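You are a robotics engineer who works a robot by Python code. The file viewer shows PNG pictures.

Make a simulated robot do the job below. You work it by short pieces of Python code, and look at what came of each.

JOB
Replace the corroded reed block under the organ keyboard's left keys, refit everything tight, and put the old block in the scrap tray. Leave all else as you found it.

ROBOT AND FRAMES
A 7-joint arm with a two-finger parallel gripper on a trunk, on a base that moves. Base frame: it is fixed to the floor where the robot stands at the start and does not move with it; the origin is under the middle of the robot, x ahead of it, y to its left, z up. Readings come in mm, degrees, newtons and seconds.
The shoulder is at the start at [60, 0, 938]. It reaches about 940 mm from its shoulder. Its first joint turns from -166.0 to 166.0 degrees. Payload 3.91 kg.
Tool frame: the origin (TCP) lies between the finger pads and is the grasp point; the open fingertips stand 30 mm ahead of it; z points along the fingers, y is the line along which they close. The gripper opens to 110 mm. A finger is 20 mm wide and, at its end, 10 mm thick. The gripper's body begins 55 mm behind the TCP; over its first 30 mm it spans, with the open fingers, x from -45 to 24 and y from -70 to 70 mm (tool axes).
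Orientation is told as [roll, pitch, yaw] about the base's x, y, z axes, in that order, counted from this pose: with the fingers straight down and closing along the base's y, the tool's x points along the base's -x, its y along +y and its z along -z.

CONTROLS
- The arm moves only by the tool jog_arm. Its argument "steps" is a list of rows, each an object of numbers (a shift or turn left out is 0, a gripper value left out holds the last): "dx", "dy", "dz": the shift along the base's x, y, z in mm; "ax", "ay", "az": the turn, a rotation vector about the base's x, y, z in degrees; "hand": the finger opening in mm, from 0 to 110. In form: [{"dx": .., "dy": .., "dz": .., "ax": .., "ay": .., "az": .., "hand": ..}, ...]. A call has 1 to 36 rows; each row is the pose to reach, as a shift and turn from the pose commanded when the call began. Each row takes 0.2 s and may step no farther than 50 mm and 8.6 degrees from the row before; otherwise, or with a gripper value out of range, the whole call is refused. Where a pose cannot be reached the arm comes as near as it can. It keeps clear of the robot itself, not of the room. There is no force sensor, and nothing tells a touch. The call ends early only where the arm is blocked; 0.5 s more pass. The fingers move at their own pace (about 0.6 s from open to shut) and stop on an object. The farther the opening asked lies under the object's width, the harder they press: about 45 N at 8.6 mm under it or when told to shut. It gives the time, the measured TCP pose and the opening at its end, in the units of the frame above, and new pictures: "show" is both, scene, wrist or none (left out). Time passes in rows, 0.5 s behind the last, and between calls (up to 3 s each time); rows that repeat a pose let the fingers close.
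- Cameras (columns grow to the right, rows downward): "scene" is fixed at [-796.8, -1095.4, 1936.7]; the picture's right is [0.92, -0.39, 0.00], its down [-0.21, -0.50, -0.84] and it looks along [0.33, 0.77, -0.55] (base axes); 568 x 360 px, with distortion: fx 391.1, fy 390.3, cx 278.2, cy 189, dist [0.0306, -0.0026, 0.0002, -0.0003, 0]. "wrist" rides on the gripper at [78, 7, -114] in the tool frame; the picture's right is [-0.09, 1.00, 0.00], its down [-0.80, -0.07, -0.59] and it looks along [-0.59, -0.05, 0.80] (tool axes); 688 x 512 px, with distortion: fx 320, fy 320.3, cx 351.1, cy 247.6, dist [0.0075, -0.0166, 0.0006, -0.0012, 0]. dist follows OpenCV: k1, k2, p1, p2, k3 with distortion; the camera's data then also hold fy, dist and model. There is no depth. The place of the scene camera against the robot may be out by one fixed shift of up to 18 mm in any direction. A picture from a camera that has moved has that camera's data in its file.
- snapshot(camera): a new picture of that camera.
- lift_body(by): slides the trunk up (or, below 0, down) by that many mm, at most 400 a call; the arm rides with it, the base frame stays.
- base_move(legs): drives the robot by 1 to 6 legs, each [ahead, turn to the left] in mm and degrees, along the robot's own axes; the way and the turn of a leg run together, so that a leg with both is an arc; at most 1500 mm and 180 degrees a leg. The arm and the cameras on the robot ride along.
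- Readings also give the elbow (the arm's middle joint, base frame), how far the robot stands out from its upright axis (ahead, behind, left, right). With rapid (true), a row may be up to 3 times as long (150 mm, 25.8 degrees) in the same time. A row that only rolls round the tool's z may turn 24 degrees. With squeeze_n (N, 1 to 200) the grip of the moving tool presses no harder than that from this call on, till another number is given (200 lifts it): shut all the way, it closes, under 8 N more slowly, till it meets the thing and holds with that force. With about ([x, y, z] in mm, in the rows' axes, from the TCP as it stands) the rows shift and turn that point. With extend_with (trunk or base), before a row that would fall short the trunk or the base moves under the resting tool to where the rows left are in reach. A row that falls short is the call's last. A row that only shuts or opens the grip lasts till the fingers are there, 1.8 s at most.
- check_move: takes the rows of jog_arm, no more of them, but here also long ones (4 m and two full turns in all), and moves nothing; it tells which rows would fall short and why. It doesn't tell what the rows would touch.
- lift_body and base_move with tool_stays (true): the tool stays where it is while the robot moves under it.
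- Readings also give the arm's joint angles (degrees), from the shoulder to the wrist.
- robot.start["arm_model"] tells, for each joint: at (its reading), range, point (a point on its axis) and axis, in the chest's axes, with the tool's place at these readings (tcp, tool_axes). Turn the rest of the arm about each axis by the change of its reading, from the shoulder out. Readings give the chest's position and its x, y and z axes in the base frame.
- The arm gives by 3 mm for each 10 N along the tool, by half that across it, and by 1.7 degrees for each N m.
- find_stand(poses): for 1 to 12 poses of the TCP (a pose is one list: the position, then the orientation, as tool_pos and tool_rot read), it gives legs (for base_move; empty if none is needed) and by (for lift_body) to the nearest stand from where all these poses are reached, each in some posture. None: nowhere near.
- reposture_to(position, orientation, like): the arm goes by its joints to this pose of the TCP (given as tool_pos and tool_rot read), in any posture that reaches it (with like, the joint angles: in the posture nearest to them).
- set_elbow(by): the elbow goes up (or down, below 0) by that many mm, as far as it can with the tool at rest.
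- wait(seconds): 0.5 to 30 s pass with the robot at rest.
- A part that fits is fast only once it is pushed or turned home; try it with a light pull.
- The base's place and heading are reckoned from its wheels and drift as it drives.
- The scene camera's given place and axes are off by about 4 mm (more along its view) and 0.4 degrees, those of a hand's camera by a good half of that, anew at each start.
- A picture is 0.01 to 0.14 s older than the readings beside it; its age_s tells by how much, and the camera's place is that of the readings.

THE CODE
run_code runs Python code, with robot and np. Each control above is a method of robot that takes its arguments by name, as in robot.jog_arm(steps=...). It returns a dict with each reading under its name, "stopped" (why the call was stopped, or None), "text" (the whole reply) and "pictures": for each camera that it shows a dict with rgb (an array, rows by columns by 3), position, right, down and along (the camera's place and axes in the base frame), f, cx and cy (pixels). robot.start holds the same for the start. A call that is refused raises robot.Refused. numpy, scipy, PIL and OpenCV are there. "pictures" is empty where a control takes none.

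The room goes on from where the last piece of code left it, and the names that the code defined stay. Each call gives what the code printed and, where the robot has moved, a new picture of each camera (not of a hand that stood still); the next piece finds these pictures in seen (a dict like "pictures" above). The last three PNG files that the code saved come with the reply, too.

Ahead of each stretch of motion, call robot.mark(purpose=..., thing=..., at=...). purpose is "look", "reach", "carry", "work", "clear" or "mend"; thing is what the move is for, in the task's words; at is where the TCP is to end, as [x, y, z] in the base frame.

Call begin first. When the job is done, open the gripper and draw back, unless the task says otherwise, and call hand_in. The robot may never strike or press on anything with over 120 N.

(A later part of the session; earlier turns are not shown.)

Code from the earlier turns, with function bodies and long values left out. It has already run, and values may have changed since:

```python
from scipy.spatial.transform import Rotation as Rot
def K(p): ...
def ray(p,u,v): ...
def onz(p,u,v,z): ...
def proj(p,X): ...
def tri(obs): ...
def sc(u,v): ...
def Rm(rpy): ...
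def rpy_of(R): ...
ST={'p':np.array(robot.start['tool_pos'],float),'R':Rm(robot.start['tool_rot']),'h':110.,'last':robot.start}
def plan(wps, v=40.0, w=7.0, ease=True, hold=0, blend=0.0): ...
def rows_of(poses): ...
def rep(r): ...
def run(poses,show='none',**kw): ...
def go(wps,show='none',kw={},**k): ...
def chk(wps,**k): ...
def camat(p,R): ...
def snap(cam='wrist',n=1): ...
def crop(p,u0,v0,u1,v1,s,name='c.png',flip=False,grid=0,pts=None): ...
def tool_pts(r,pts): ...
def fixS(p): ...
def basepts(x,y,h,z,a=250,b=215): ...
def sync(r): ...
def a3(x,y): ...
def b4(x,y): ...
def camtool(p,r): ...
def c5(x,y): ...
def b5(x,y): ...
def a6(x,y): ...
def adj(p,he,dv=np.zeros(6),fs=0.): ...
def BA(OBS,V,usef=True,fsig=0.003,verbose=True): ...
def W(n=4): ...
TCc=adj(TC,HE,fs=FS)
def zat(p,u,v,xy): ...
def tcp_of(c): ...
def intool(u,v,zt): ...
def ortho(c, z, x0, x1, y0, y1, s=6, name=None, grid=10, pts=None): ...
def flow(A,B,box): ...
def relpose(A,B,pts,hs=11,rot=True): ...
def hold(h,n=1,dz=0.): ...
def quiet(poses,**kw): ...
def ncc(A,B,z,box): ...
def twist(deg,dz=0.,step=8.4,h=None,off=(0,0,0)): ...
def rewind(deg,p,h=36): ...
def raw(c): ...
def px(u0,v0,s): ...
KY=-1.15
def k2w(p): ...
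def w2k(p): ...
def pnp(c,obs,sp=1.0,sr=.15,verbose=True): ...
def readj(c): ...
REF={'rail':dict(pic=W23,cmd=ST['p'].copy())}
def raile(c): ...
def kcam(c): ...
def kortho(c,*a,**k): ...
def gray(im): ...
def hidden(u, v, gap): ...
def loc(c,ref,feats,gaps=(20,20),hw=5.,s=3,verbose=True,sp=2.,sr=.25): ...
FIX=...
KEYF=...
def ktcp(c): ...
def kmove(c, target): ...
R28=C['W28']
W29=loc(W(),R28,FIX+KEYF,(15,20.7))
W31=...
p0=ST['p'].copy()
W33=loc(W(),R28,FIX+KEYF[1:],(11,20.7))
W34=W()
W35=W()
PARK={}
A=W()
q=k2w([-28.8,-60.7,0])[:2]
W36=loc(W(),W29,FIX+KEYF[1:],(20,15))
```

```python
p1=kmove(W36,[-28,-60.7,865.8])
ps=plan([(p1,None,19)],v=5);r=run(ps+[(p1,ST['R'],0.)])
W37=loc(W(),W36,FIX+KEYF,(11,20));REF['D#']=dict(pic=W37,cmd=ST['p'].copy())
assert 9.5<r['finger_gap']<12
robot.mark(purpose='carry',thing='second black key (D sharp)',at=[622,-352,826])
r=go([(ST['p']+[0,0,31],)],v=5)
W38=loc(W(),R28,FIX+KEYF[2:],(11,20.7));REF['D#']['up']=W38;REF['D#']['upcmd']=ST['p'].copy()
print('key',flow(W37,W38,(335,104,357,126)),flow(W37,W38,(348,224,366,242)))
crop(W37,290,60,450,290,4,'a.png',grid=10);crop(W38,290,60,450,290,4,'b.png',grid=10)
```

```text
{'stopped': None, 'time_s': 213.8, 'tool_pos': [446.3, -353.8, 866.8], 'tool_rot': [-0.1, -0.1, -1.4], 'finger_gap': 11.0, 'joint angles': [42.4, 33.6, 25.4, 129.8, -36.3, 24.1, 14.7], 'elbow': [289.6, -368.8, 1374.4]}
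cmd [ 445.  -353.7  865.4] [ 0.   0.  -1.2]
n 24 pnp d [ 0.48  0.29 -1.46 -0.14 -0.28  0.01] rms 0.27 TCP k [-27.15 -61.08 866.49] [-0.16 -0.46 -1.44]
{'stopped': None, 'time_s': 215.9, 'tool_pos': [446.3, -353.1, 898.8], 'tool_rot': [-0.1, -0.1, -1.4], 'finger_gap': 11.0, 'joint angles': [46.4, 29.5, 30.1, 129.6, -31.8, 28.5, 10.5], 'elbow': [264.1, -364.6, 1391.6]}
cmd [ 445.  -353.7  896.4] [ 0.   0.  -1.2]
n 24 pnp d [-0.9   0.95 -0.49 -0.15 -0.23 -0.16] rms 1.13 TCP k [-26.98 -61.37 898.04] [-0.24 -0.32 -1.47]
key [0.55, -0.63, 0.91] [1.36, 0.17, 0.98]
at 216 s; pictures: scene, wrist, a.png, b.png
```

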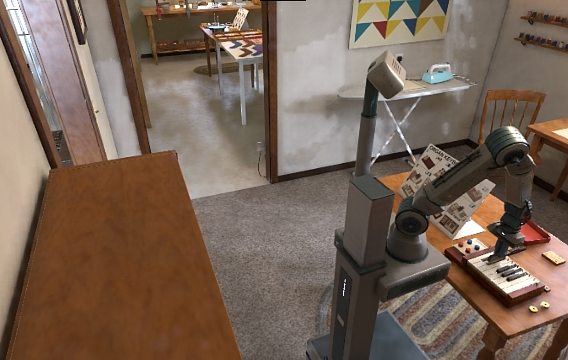

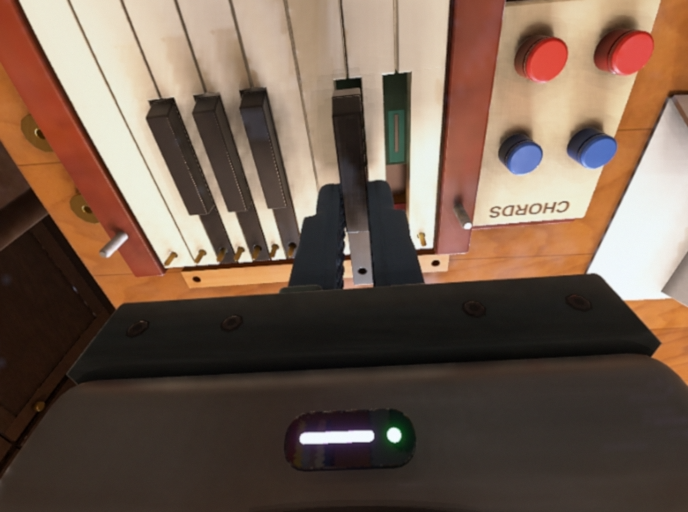

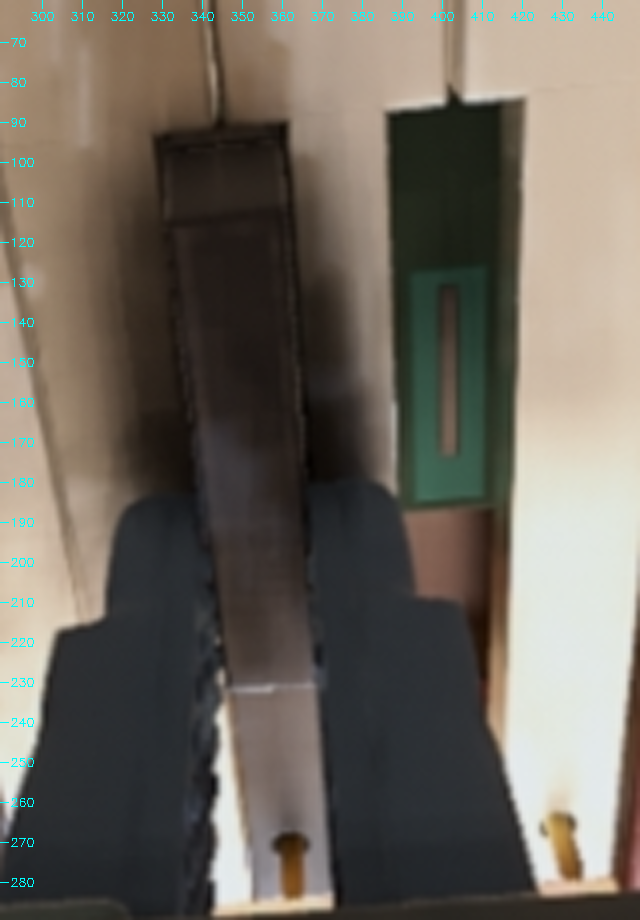

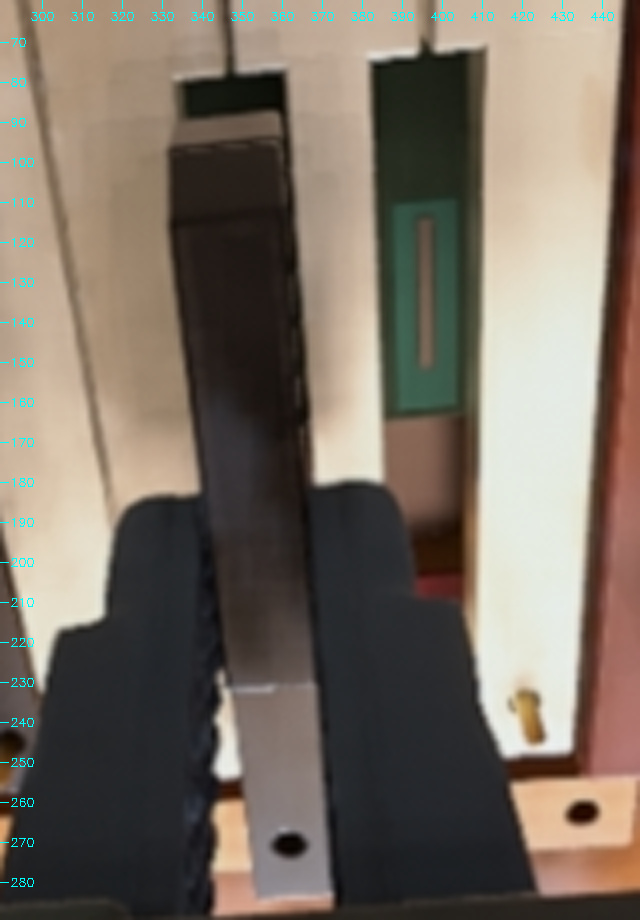

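```python
def lower(xy,zs,R=None,h=0.): return [(np.array([xy[0],xy[1],z],float),ST['R'] if R is None else R,h) for z in zs]
p0=ST['p'].copy()
r=run(plan([([p0[0]+4,p0[1],915],),([600,-352,915],),([622,-352,885],),([622,-352,840],)],v=32,blend=.6)+lower((622,-352),(834,829.5,826.5,824.6)))
A=W(3);print(tcp_of(A)[0],flow(W38,A,(355,264,369,280)))
robot.mark(purpose='clear',thing='second black key (D sharp)',at=[622,-352,890])
quiet(hold(20,2));B=W();PARK['D#']=dict(cmd=ST['p'].copy(),pic=B,held=A)
print('key',flow(A,B,(335,104,357,126)),flow(A,B,(355,264,369,280)))
crop(B,280,60,480,290,4,'b.png',grid=10)
robot.mark(purpose='reach',thing='middle white key (D)',at=[*k2w([-60,-49,855])])
q=k2w([-60.5,-49,0])[:2]
r=go([([622,-352,885],),([590,-350,905],),([q[0]+20,q[1],903],None,14),([*q,885],),([*q,869],)],v=28,blend=.6)
W39=loc(W(),W36,FIX+KEYF[2:],(14,20))
kortho(W39,833.3,-135,0,-100,5,8,'a.png',10,pts=[w2k(tcp_of(W39)[0]+tcp_of(W39)[1].apply([x,y,30])) for x in(-10,10) for y in(-17.5,-7.5,7.5,17.5)]);
```

```text
{'stopped': None, 'time_s': 218.9, 'tool_pos': [623.7, -351.3, 827.9], 'tool_rot': [0.0, 0.3, -1.4], 'finger_gap': 11.0, 'joint angles': [31.8, 53.7, 25.7, 94.6, -33.1, 40.4, 12.4], 'elbow': [386.2, -376.5, 1275.1]}
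cmd [ 622.  -352.   824.6] [ 0.   0.  -1.2]
[ 622.6 -352.5  827.8] [-0.19, -0.16, 0.99]
key [0.19, 0.05, 0.97] [-0.26, 0.41, 1.0]
{'stopped': None, 'time_s': 222.8, 'tool_pos': [412.7, -340.8, 870.7], 'tool_rot': [0.0, 0.0, -1.3], 'finger_gap': 14.6, 'joint angles': [42.4, 29.9, 24.6, 136.1, -36.7, 20.6, 15.9], 'elbow': [276.2, -355.5, 1387.6]}
cmd [ 413.4 -341.9  869. ] [ 0.   0.  -1.2]
n 9 pnp d [-0.79 -0.1  -0.27  0.17  0.13  0.03] rms 0.57 TCP k [-60.65 -49.79 870.61] [ 0.13  0.01 -1.28]
at 223 s; pictures: scene, wrist, b.png, a.png
```

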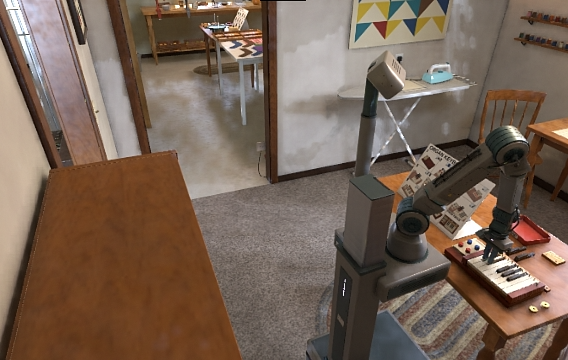

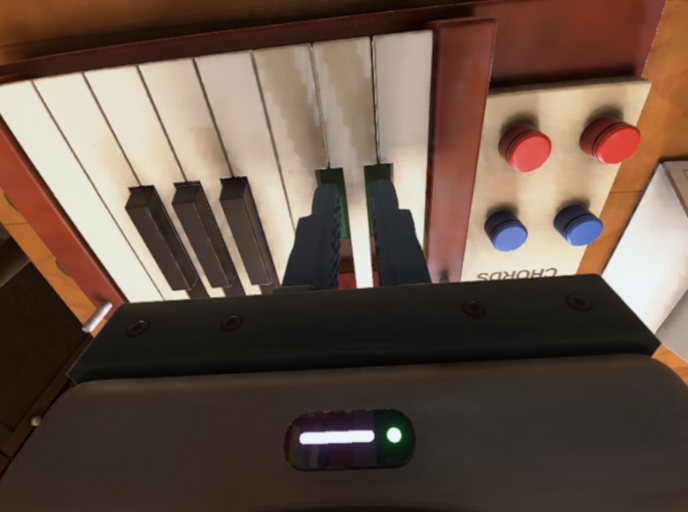

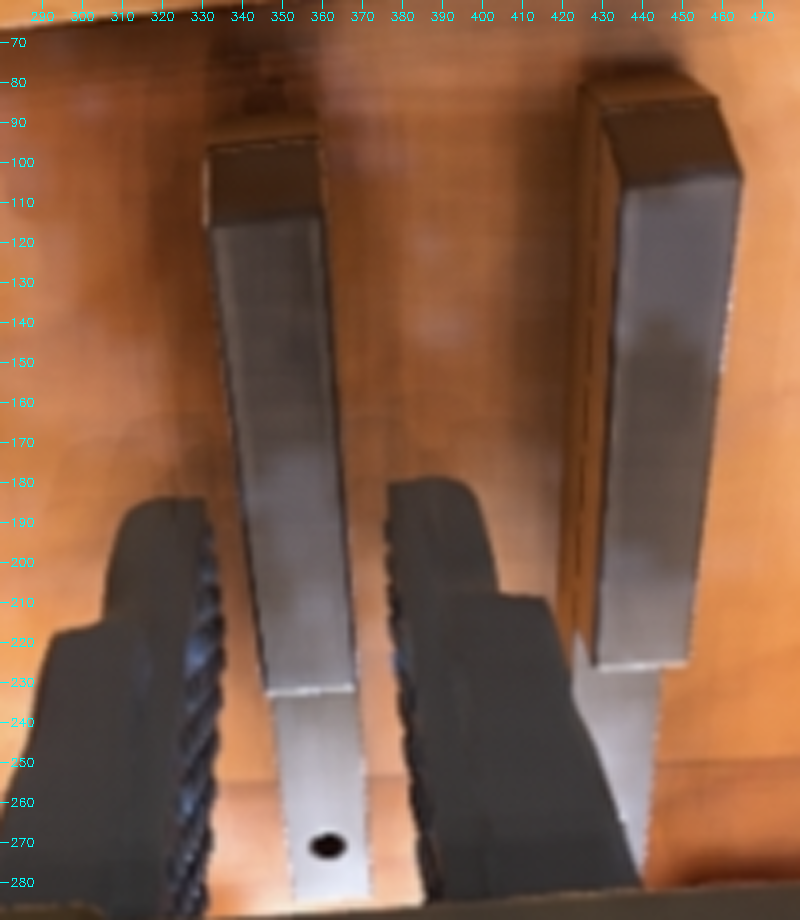

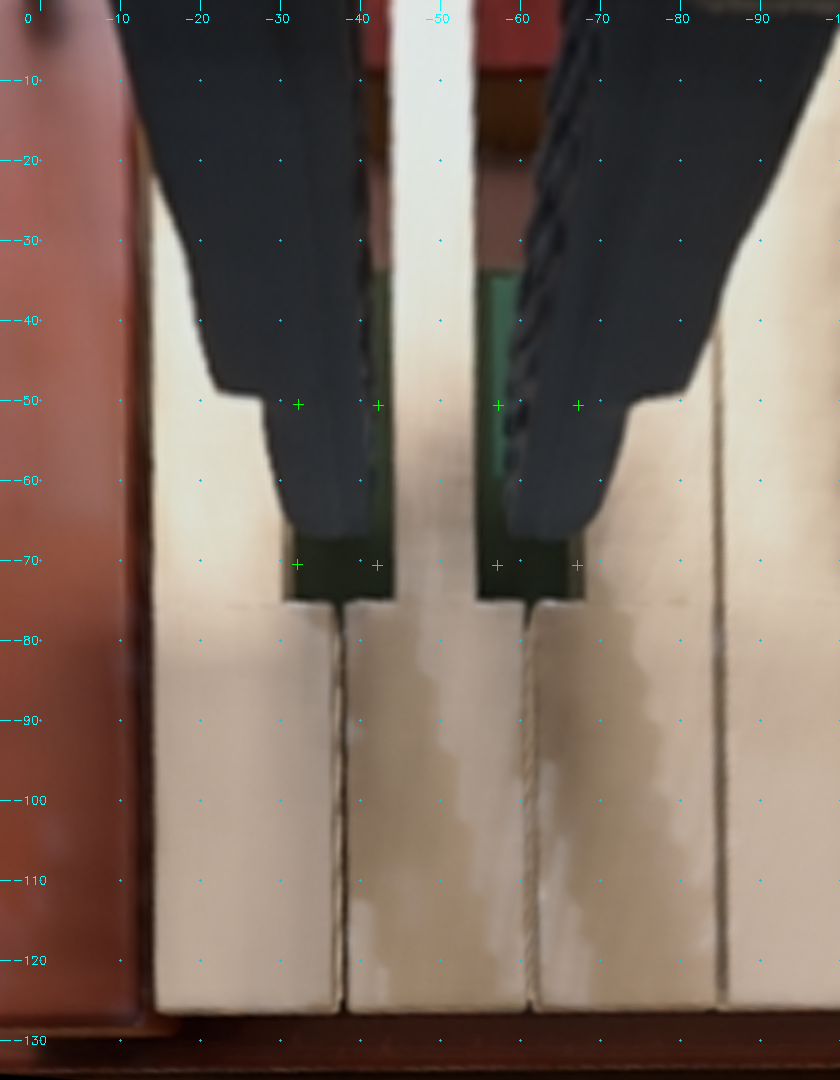

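```python
p1=kmove(W39,[-60,-49.25,854.5])
ps=[(p1+[0,0,dz],ST['R'],13.) for dz in (13.5,12.5,11.5,10,7,4,1.5,0)]
r=run(ps);W40=loc(W(),W39,FIX+KEYF[2:],(13,14))
assert ktcp(W40)[2]<857
r=run(hold(0))
W41=loc(W(),W39,FIX+KEYF[2:],(10,14));REF['D']=dict(pic=W41,cmd=ST['p'].copy())
robot.mark(purpose='carry',thing='middle white key (D)',at=[650,-462,815])
r=go([(ST['p']+[0,0,5],)],v=2,ease=False)
W42=loc(W(),W41,FIX,(10,10))
crop(W41,290,20,430,290,4,'a.png',grid=10);crop(W42,290,20,430,290,4,'b.png',grid=10)
```

```text
{'stopped': None, 'time_s': 224.7, 'tool_pos': [416.2, -340.1, 853.9], 'tool_rot': [0.1, 0.0, -1.3], 'finger_gap': 12.8, 'joint angles': [39.2, 32.3, 21.2, 135.7, -39.0, 18.1, 18.1], 'elbow': [289.7, -357.3, 1379.8]}
cmd [ 414.1 -341.3  852.9] [ 0.   0.  -1.2]
n 15 pnp d [-1.23  0.59 -0.05  0.    0.04  0.16] rms 0.82 TCP k [-58.17 -49.68 854.17] [ 0.05 -0.2  -1.31]
{'stopped': None, 'time_s': 225.3, 'tool_pos': [416.1, -340.0, 854.2], 'tool_rot': [0.1, -0.1, -1.3], 'finger_gap': 8.6, 'joint angles': [39.2, 32.3, 21.2, 135.7, -39.0, 18.1, 18.1], 'elbow': [289.7, -357.3, 1379.8]}
cmd [ 414.1 -341.3  852.9] [ 0.   0.  -1.2]
n 15 pnp d [-1.18  0.51 -0.08  0.04  0.06  0.18] rms 0.74 TCP k [-58.28 -49.67 854.37] [ 0.09 -0.2  -1.29]
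{'stopped': None, 'time_s': 226.2, 'tool_pos': [414.6, -341.2, 857.7], 'tool_rot': [0.0, -0.1, -1.3], 'finger_gap': 8.6, 'joint angles': [39.8, 31.7, 22.0, 135.8, -38.4, 18.7, 17.6], 'elbow': [287.7, -356.8, 1380.5]}
cmd [ 414.1 -341.3  857.9] [ 0.   0.  -1.2]
n 14 pnp d [-0.23 -0.73 -0.42 -0.02 -0.07  0.14] rms 0.2 TCP k [-58.28 -49.09 858.61] [-0.   -0.31 -1.34]
at 226 s; pictures: scene, wrist, a.png, b.png
```

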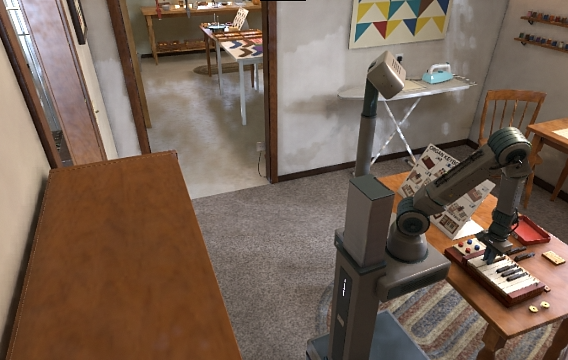

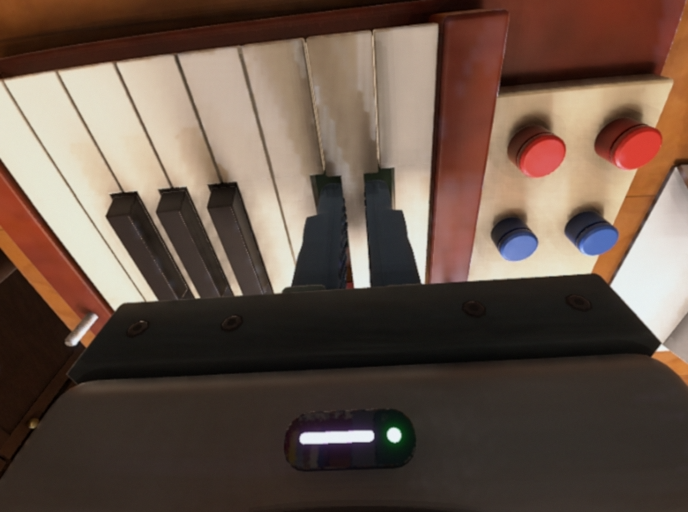

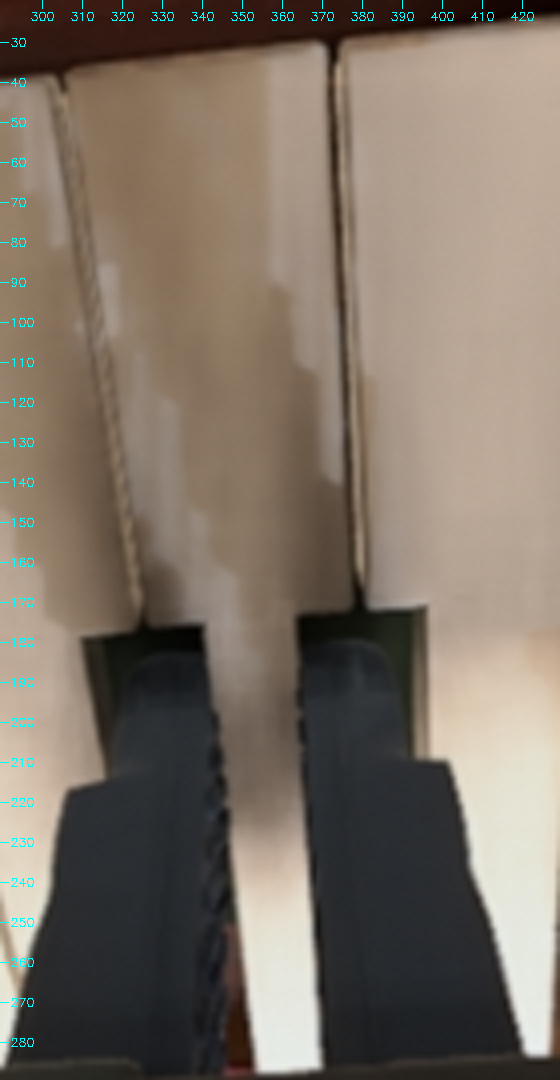

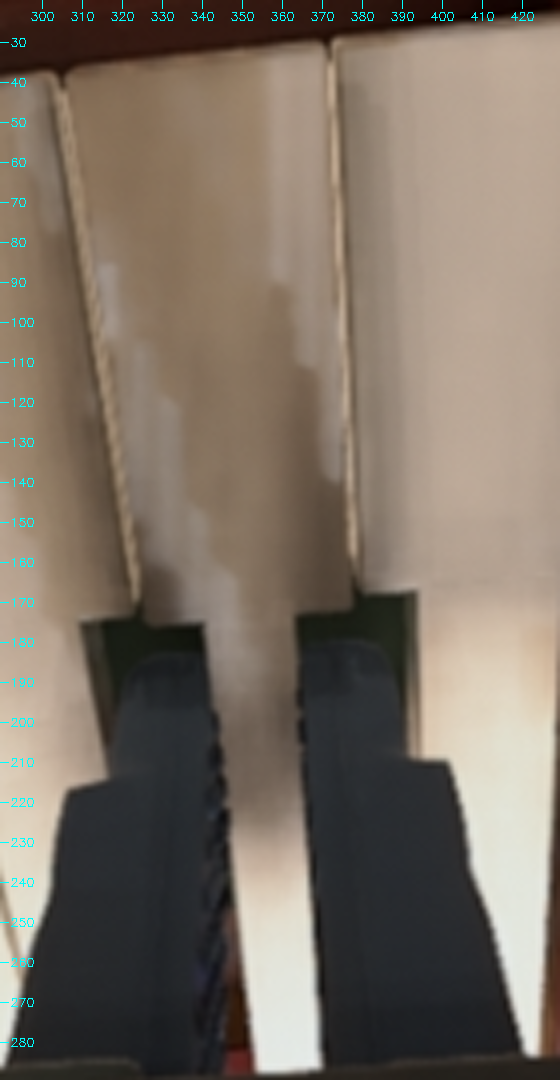

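```python
r=go([(ST['p']+[0,0,27],)],v=5)
W43=loc(W(),W39,FIX,(10,14));REF['D']['up']=W43;REF['D']['upcmd']=ST['p'].copy()
print(flow(W41,W43,(326,160,346,180)),flow(W41,W43,(358,160,376,178)))
crop(W43,260,0,460,290,4,'a.png',grid=10)
crop(snap('scene',4),440,200,568,320,8,'b.png',grid=20)
```

```text
{'stopped': None, 'time_s': 228.2, 'tool_pos': [415.0, -341.7, 885.9], 'tool_rot': [-0.1, -0.2, -1.6], 'finger_gap': 8.6, 'joint angles': [44.8, 27.8, 27.5, 135.9, -33.7, 23.0, 13.1], 'elbow': [261.6, -353.3, 1396.4]}
cmd [ 414.1 -341.3  884.9] [ 0.   0.  -1.2]
n 15 pnp d [ 0.87 -0.87 -0.2   0.03 -0.02 -0.  ] rms 0.44 TCP k [-58.71 -50.01 886.55] [ 0.11 -0.28 -1.41]
[0.48, -0.07, 0.95] [0.29, 9.5, 0.86]
at 228 s; pictures: scene, wrist, a.png, b.png
```

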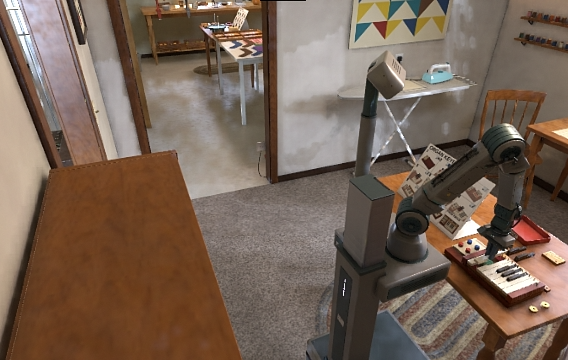

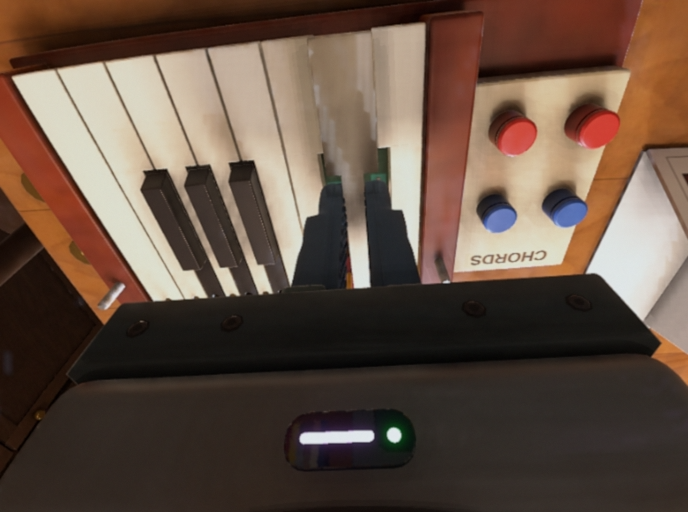

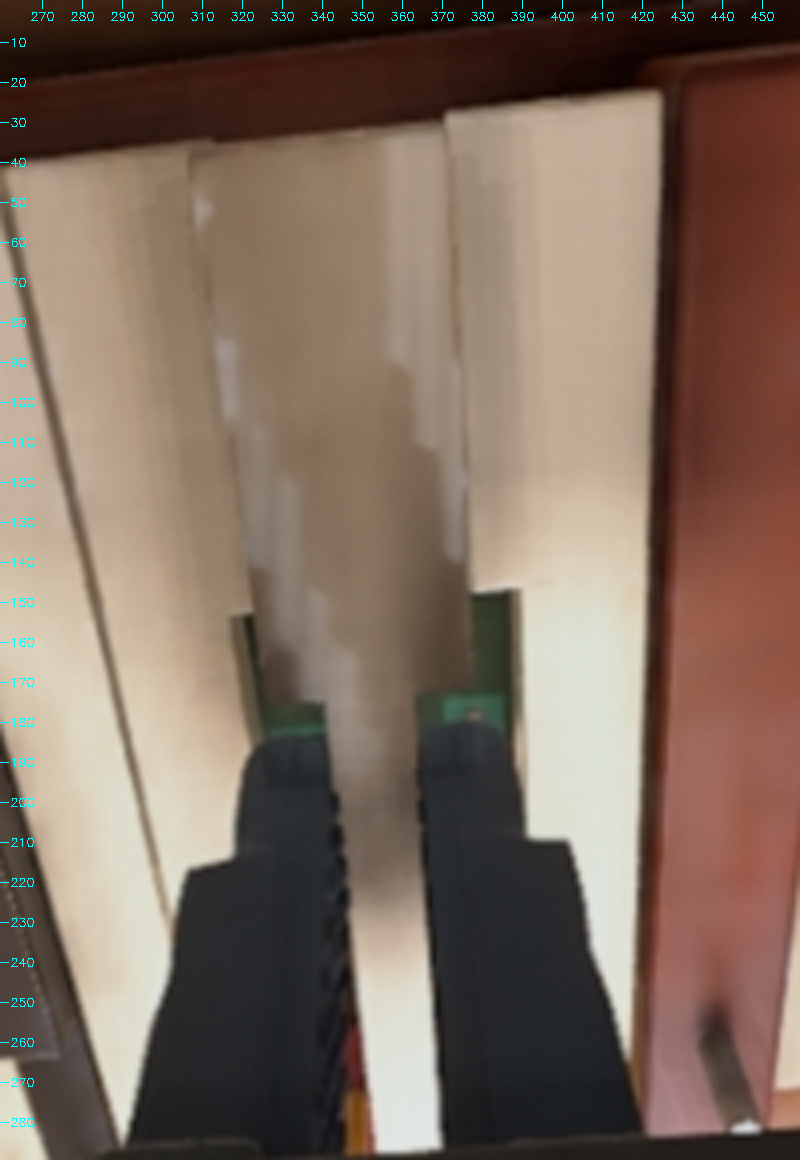

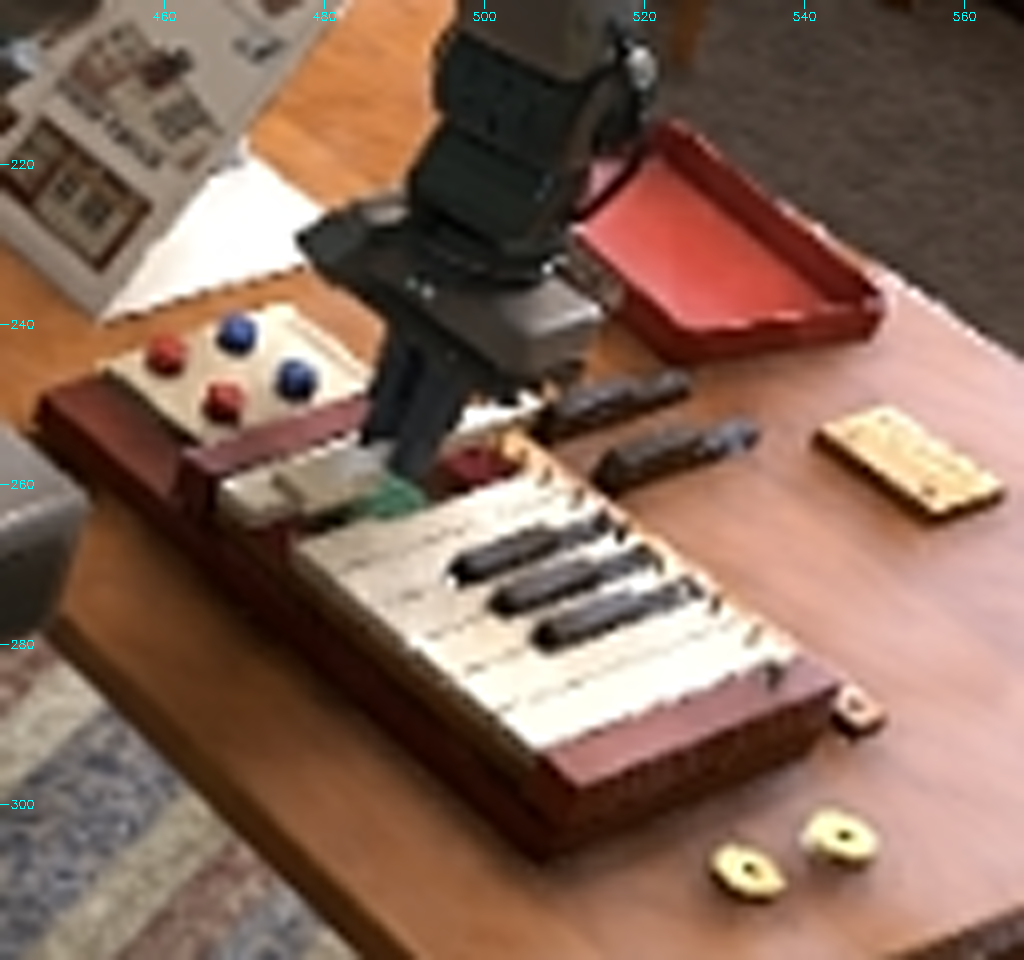

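```python
p0=ST['p'].copy()
r=run(plan([([p0[0]+3,p0[1],908],),([630,-462,908],),([648,-466,880],),([648,-466,828],)],v=32,blend=.6)+lower((648,-466),(822,817.5,814.5,812.4)))
A=W(3);print(tcp_of(A)[0],flow(W43,A,(326,160,346,180)))
crop(A,260,0,460,290,4,'a.png',grid=10)
```

```text
{'stopped': None, 'time_s': 232.1, 'tool_pos': [649.6, -465.5, 814.9], 'tool_rot': [0.1, -0.3, -1.4], 'finger_gap': 8.6, 'joint angles': [39.8, 61.7, 26.9, 78.9, -32.9, 47.6, -1.0], 'elbow': [384.0, -431.5, 1227.0]}
cmd [ 648.  -466.   812.4] [ 0.   0.  -1.2]
[ 650.  -466.3  815.8] [-7.84, -3.9, 0.91]
at 232 s; pictures: scene, wrist, a.png
```

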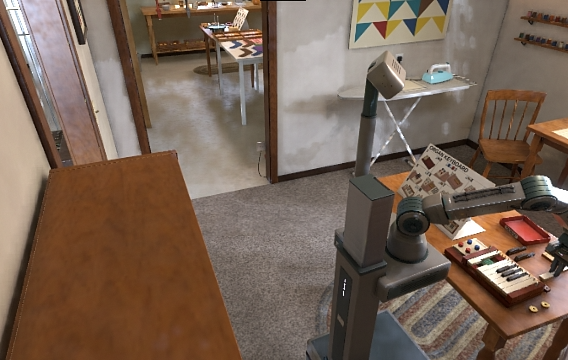

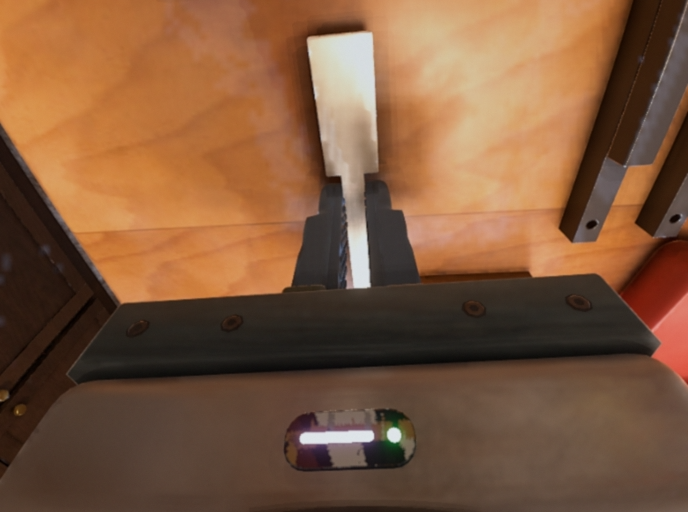

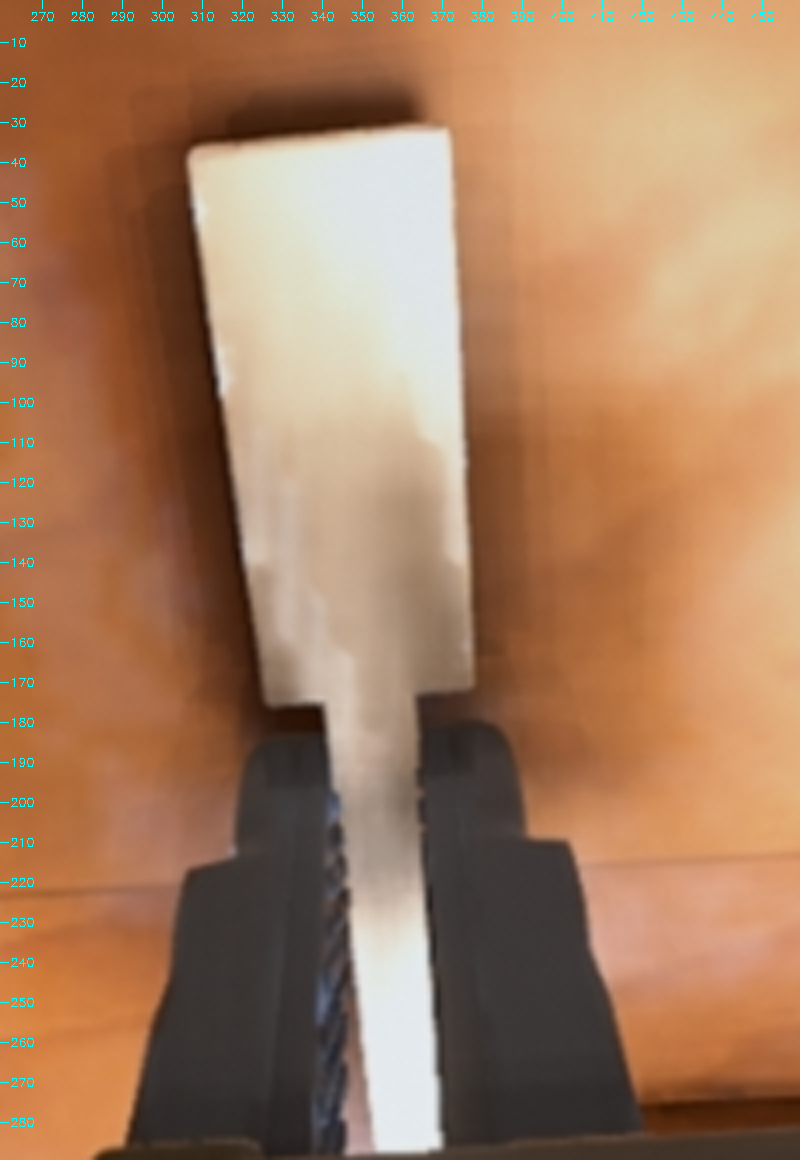

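```python
robot.mark(purpose='clear',thing='middle white key (D)',at=[648,-466,880])
quiet(hold(20,2));B=W();PARK['D']=dict(cmd=ST['p'].copy(),pic=B,held=A)
print('key',flow(A,B,(300,28,320,48)),flow(A,B,(362,24,382,44)))
Y9=[0,0,90+KY]
robot.mark(purpose='reach',thing='right one of the left white keys (E)',at=[*k2w([-101,-56.6,852])])
q=k2w([-101.5,-56.0,0])[:2]
r=go([([648,-466,875],),([610,-450,908],[0,0,10]),([q[0]+25,q[1]-8,905],[0,0,80],62),([*q,888],Y9),([*q,874],)],v=30,w=8.2,blend=.6)
W44=loc(W(),W39,FIX,(62,14))
kortho(W44,833.3,-150,40,-120,15,6,'a.png',10,pts=[w2k(tcp_of(W44)[0]+tcp_of(W44)[1].apply([x,y,30])) for x in(-10,10) for y in(-41,-31,31,41)]);
```

```text
key [1.05, -0.75, 1.0] [1.81, -1.26, 0.99]
{'stopped': None, 'time_s': 236.5, 'tool_pos': [373.1, -346.1, 875.2], 'tool_rot': [-0.2, -0.1, 88.7], 'finger_gap': 61.6, 'joint angles': [65.1, 33.4, 45.9, 142.3, -61.4, 26.8, -54.1], 'elbow': [224.5, -419.1, 1375.6]}
cmd [ 372.3 -348.1  874. ] [ 0.   0.  88.8]
n 2 too few
at 236 s; pictures: scene, wrist, a.png
```

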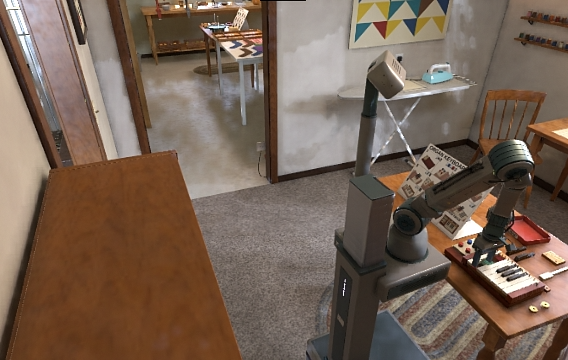

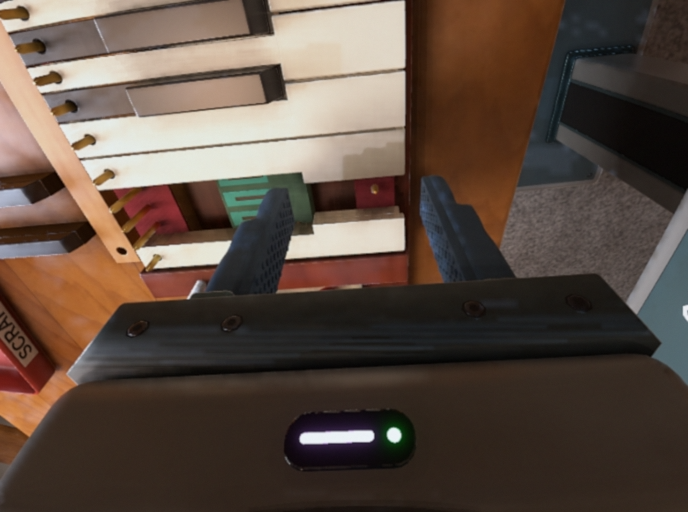

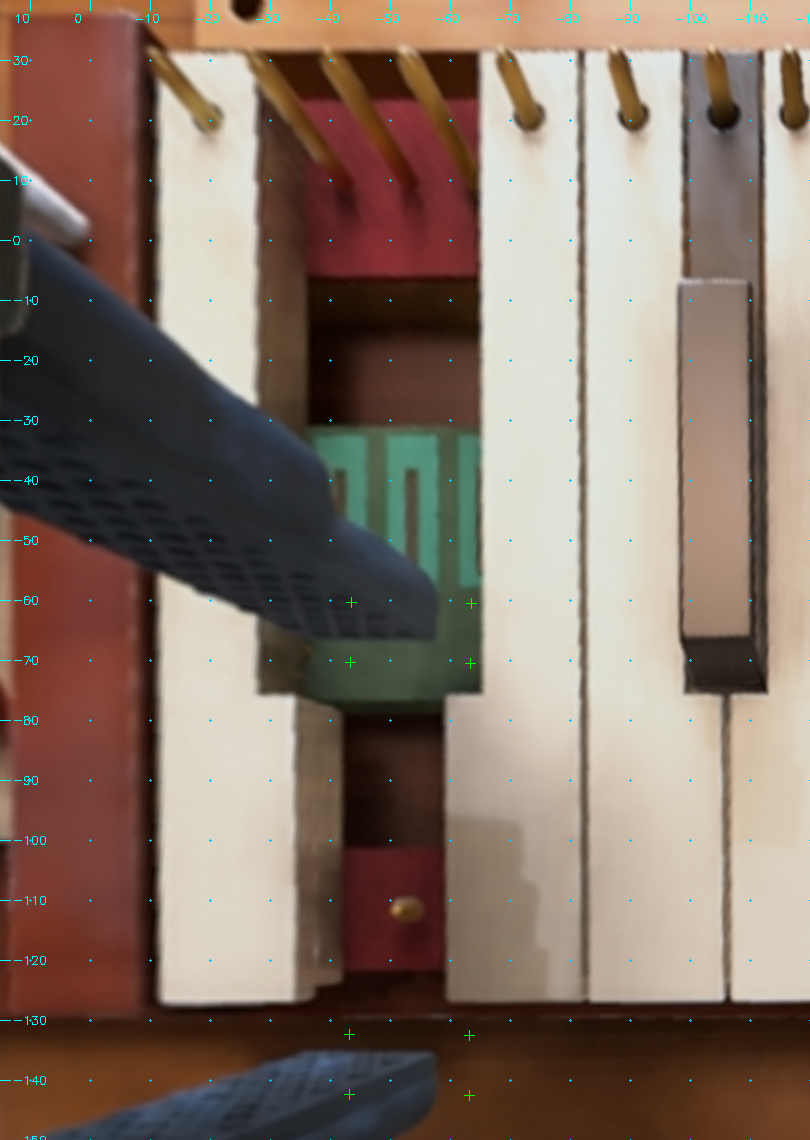

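```python
def kpx(c,x0,x1,y0,y1,s,z):
    return lambda i,j:proj(kcam(c),[x1-j/s,y1-i/s,z])[0]
f=kpx(W44,-150,40,-120,15,6,833.3)
obs=[(k2w([20.8,-75.2,833.3]),f(528,116)),(k2w([20.8,-92.4,833.3]),f(633,116)),(k2w([20.8,-107.7,833.3]),f(724,114)),(k2w([20.8,-21.8,833.3]),f(207,118)),
(k2w([-127,-84.2,833.3]),f(585,1001)),(k2w([-127,-107.7,833.3]),f(728,1001)),(k2w([-74.8,-107.7,833.3]),f(726,693)),(k2w([-74.8,-67.4,833.3]),f(482,694)),(k2w([-74.8,-30.6,833.3]),f(258,694)),(k2w([31.5,-84.2,833.3]),f(580,50)),(k2w([-127,-13.9,833.3]),f(158,1004))]
W44=pnp(W44,obs,sp=2,sr=.25)
kortho(W44,833.3,-150,40,-120,15,6,'a.png',10,pts=[w2k(tcp_of(W44)[0]+tcp_of(W44)[1].apply([x,y,30])) for x in(-10,10) for y in(-41,-31,31,41)]);
crop(W44,200,150,450,290,5.5,'b.png',grid=10)
f=kpx(W44,-150,40,-120,15,6,833.3)
print('block rear edge',[w2k(onz(W36,400,178.5,z)).round(1).tolist() for z in (810,813,816,819)],[w2k(onz(W44,221,190,z)).round(1).tolist() for z in (810,813,816,819)])
```

```text
pnp d [ 0.41 -1.58 -0.49 -0.1  -0.02 -0.18] rms 0.66 TCP k [-101.11  -55.17  874.54] [-0.16 -0.27 88.49]
block rear edge [[-19.4, -34.8, 810.0], [-20.8, -35.1, 813.0], [-22.2, -35.5, 816.0], [-23.6, -35.9, 819.0]] [[-20.8, -50.8, 810.0], [-22.2, -52.2, 813.0], [-23.7, -53.5, 816.0], [-25.2, -54.8, 819.0]]
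at 236 s; pictures: a.png, b.png
```

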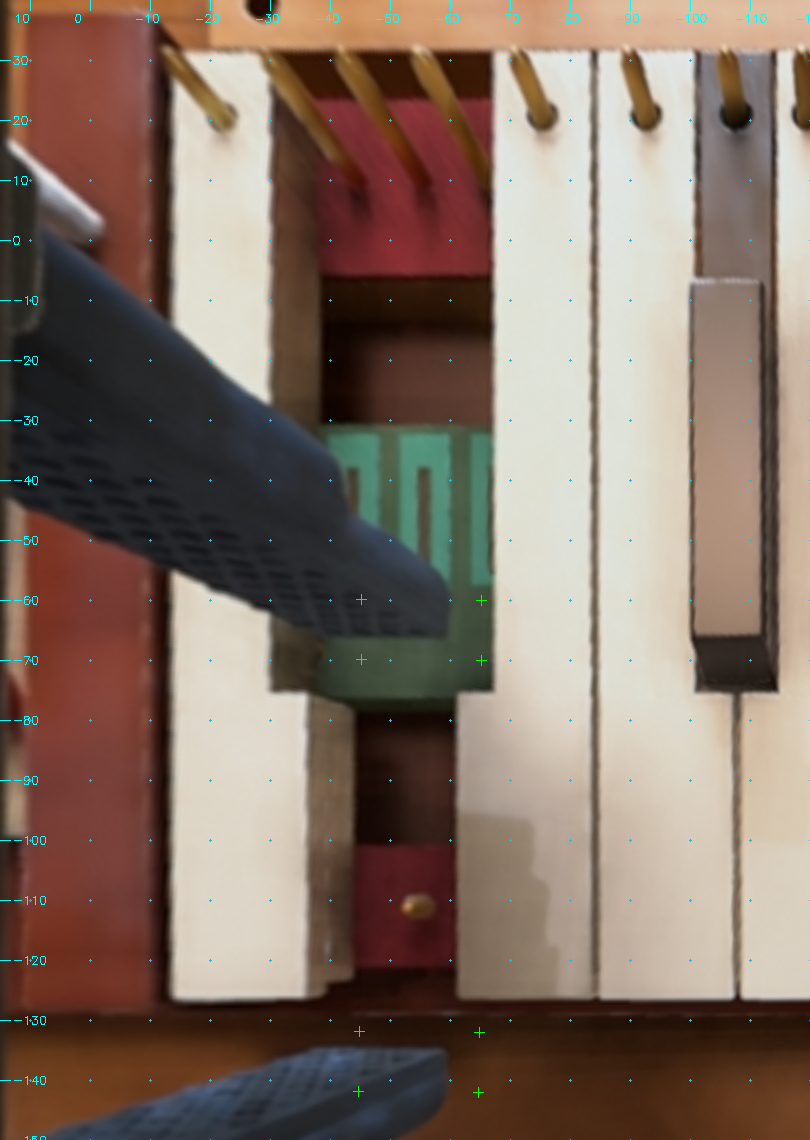

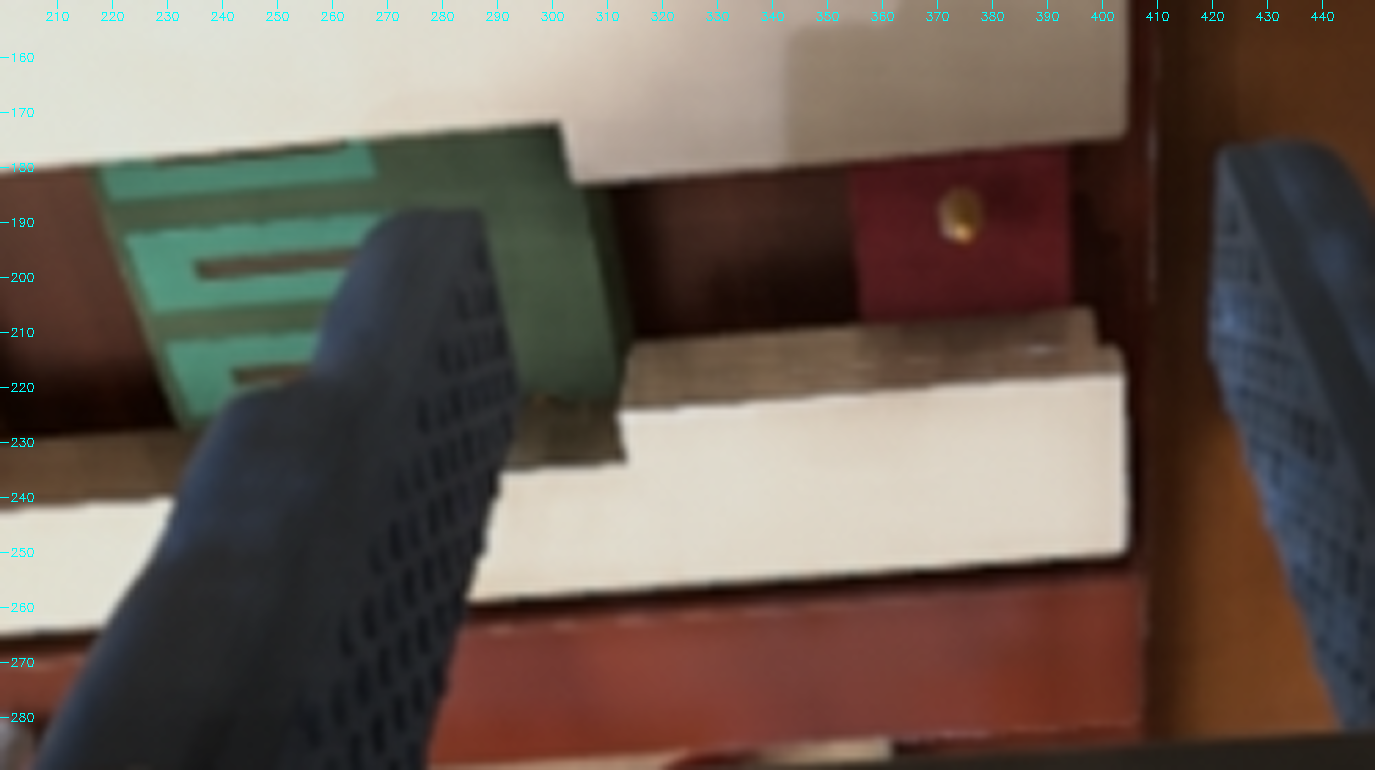

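```python
R44=W44
F90=[[20.8,y,835] for y in(-92.4,-107.7,-119.4,-131.2)]+[[-74.8,y,833.3] for y in(-107.7,-131.2)]+[[-69,y,843.5] for y in(-102,-113.3,-125.7)]+[[-14,y,843.5] for y in(-102,-113.3,-125.7)]+[[-127,y,833.3] for y in(-107.7,-131.2)]+[[31.5,y,833.3] for y in(-101,-114.3,-124.5)]+[[-128.5,9.6,834],[36.3,9.6,834.4]]
FE=[[20.8,-75.2,835],[-127,-84.2,833.3],[-74.8,-65,833.3],[-127,-61.1,833.3],[31.5,-84.2,833.3]]
FC=[[20.8,-21.8,835],[-127,-13.9,833.3],[-74.8,-33,833.3],[-127,-36.8,833.3]]
FD=[[-111,-49,821],[-30,-49,819]]
def yawfix(c,want):
    y=rpy_of(tcp_of(c)[1])[2];d=(want-y+180)%360-180;return Rot.from_euler('z',d,degrees=True)*ST['R']
p1=kmove(W44,[-100.9,-56.4,852.8]);R1=yawfix(W44,90+KY)
r=go([(p1+[0,0,13],R1,61),(p1,R1,61)],v=5)
W45=loc(W(),R44,F90+FE+FC+FD,(61,62))
assert ktcp(W45)[2]<855.5
r=run(hold(0))
W46=loc(W(),W45,F90+FC+FD,(51,61));REF['E']=dict(pic=W46,cmd=ST['p'].copy(),R=ST['R'])
crop(W46,60,100,460,290,3.4,'a.png',grid=10)
```

```text
{'stopped': None, 'time_s': 238.1, 'tool_pos': [372.8, -348.5, 853.3], 'tool_rot': [-0.1, -0.2, 89.1], 'finger_gap': 61.6, 'joint angles': [60.8, 36.1, 40.5, 141.9, -67.9, 24.3, -49.1], 'elbow': [244.7, -422.4, 1366.3]}
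cmd [ 372.5 -349.3  852.3] [ 0.   0.  89.2]
n 16 pnp d [-1.15  0.29  0.52 -0.14 -0.01 -0.25] rms 0.48 TCP k [-100.26  -56.98  853.17] [-0.15 -0.25 88.88]
{'stopped': None, 'time_s': 239.1, 'tool_pos': [373.4, -349.3, 853.6], 'tool_rot': [-0.1, -0.1, 89.2], 'finger_gap': 49.9, 'joint angles': [60.8, 35.9, 40.5, 142.0, -67.9, 24.4, -49.2], 'elbow': [241.3, -423.2, 1368.9]}
cmd [ 372.5 -349.3  852.3] [ 0.   0.  89.2]
n 13 pnp d [-1.22 -0.07  0.37 -0.04 -0.02 -0.26] rms 0.08 TCP k [-100.59  -57.2   853.89] [-0.09 -0.12 88.96]
at 239 s; pictures: scene, wrist, a.png
```

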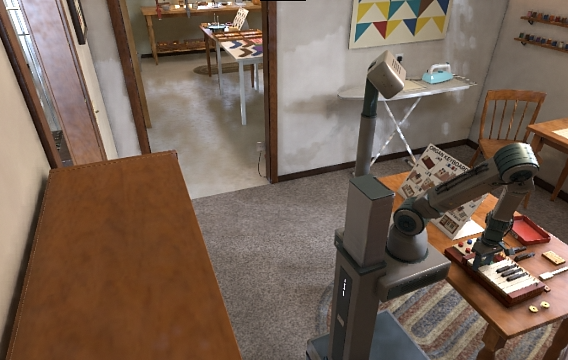

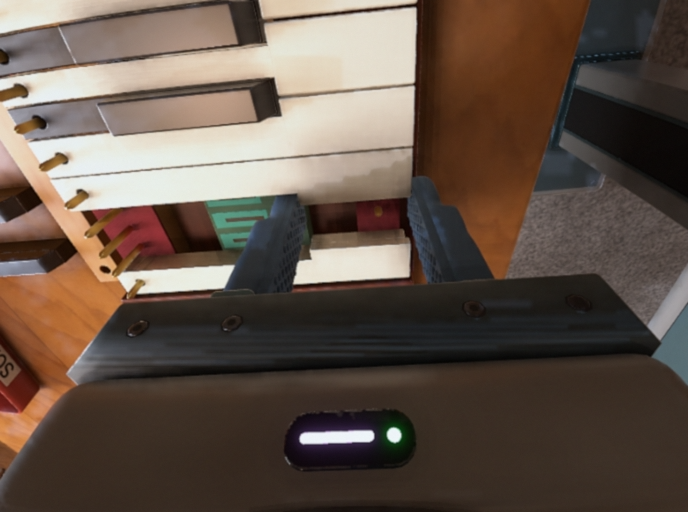

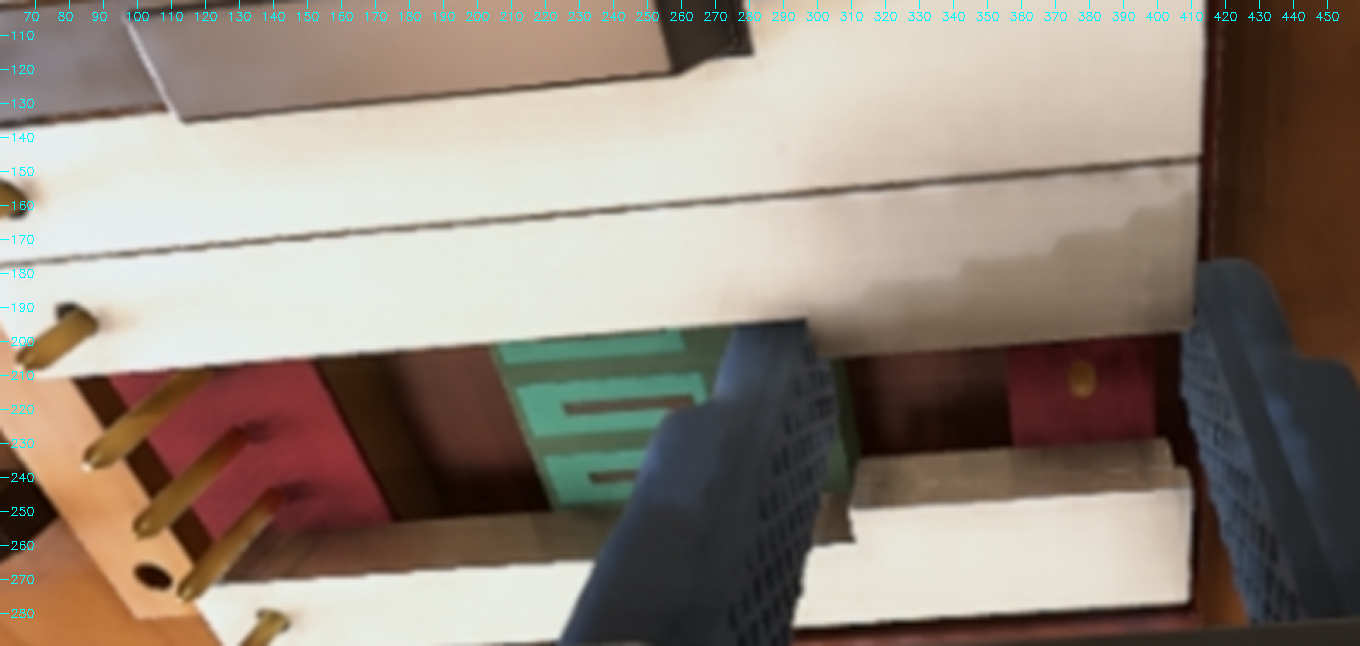

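```python
robot.mark(purpose='carry',thing='right one of the left white keys (E)',at=[608,-556,814])
r=go([(ST['p']+[0,0,5],)],v=2,ease=False)
W47=loc(W(),W46,F90+FC+FD,(50,50))
crop(W46,30,150,150,250,7,'a.png',grid=10);crop(W47,30,150,150,250,7,'b.png',grid=10)
```

```text
{'stopped': None, 'time_s': 239.9, 'tool_pos': [373.5, -347.7, 857.5], 'tool_rot': [0.0, 0.0, 89.1], 'finger_gap': 49.9, 'joint angles': [61.7, 35.4, 41.6, 142.0, -66.2, 25.1, -50.5], 'elbow': [240.2, -423.6, 1371.1]}
cmd [ 372.5 -349.3  857.3] [ 0.   0.  89.2]
n 12 pnp d [ 0.09  0.61 -1.35 -0.06 -0.09 -0.27] rms 0.11 TCP k [-100.6   -57.09  858.17] [ 0.02 -0.12 88.91]
at 240 s; pictures: scene, wrist, a.png, b.png
```

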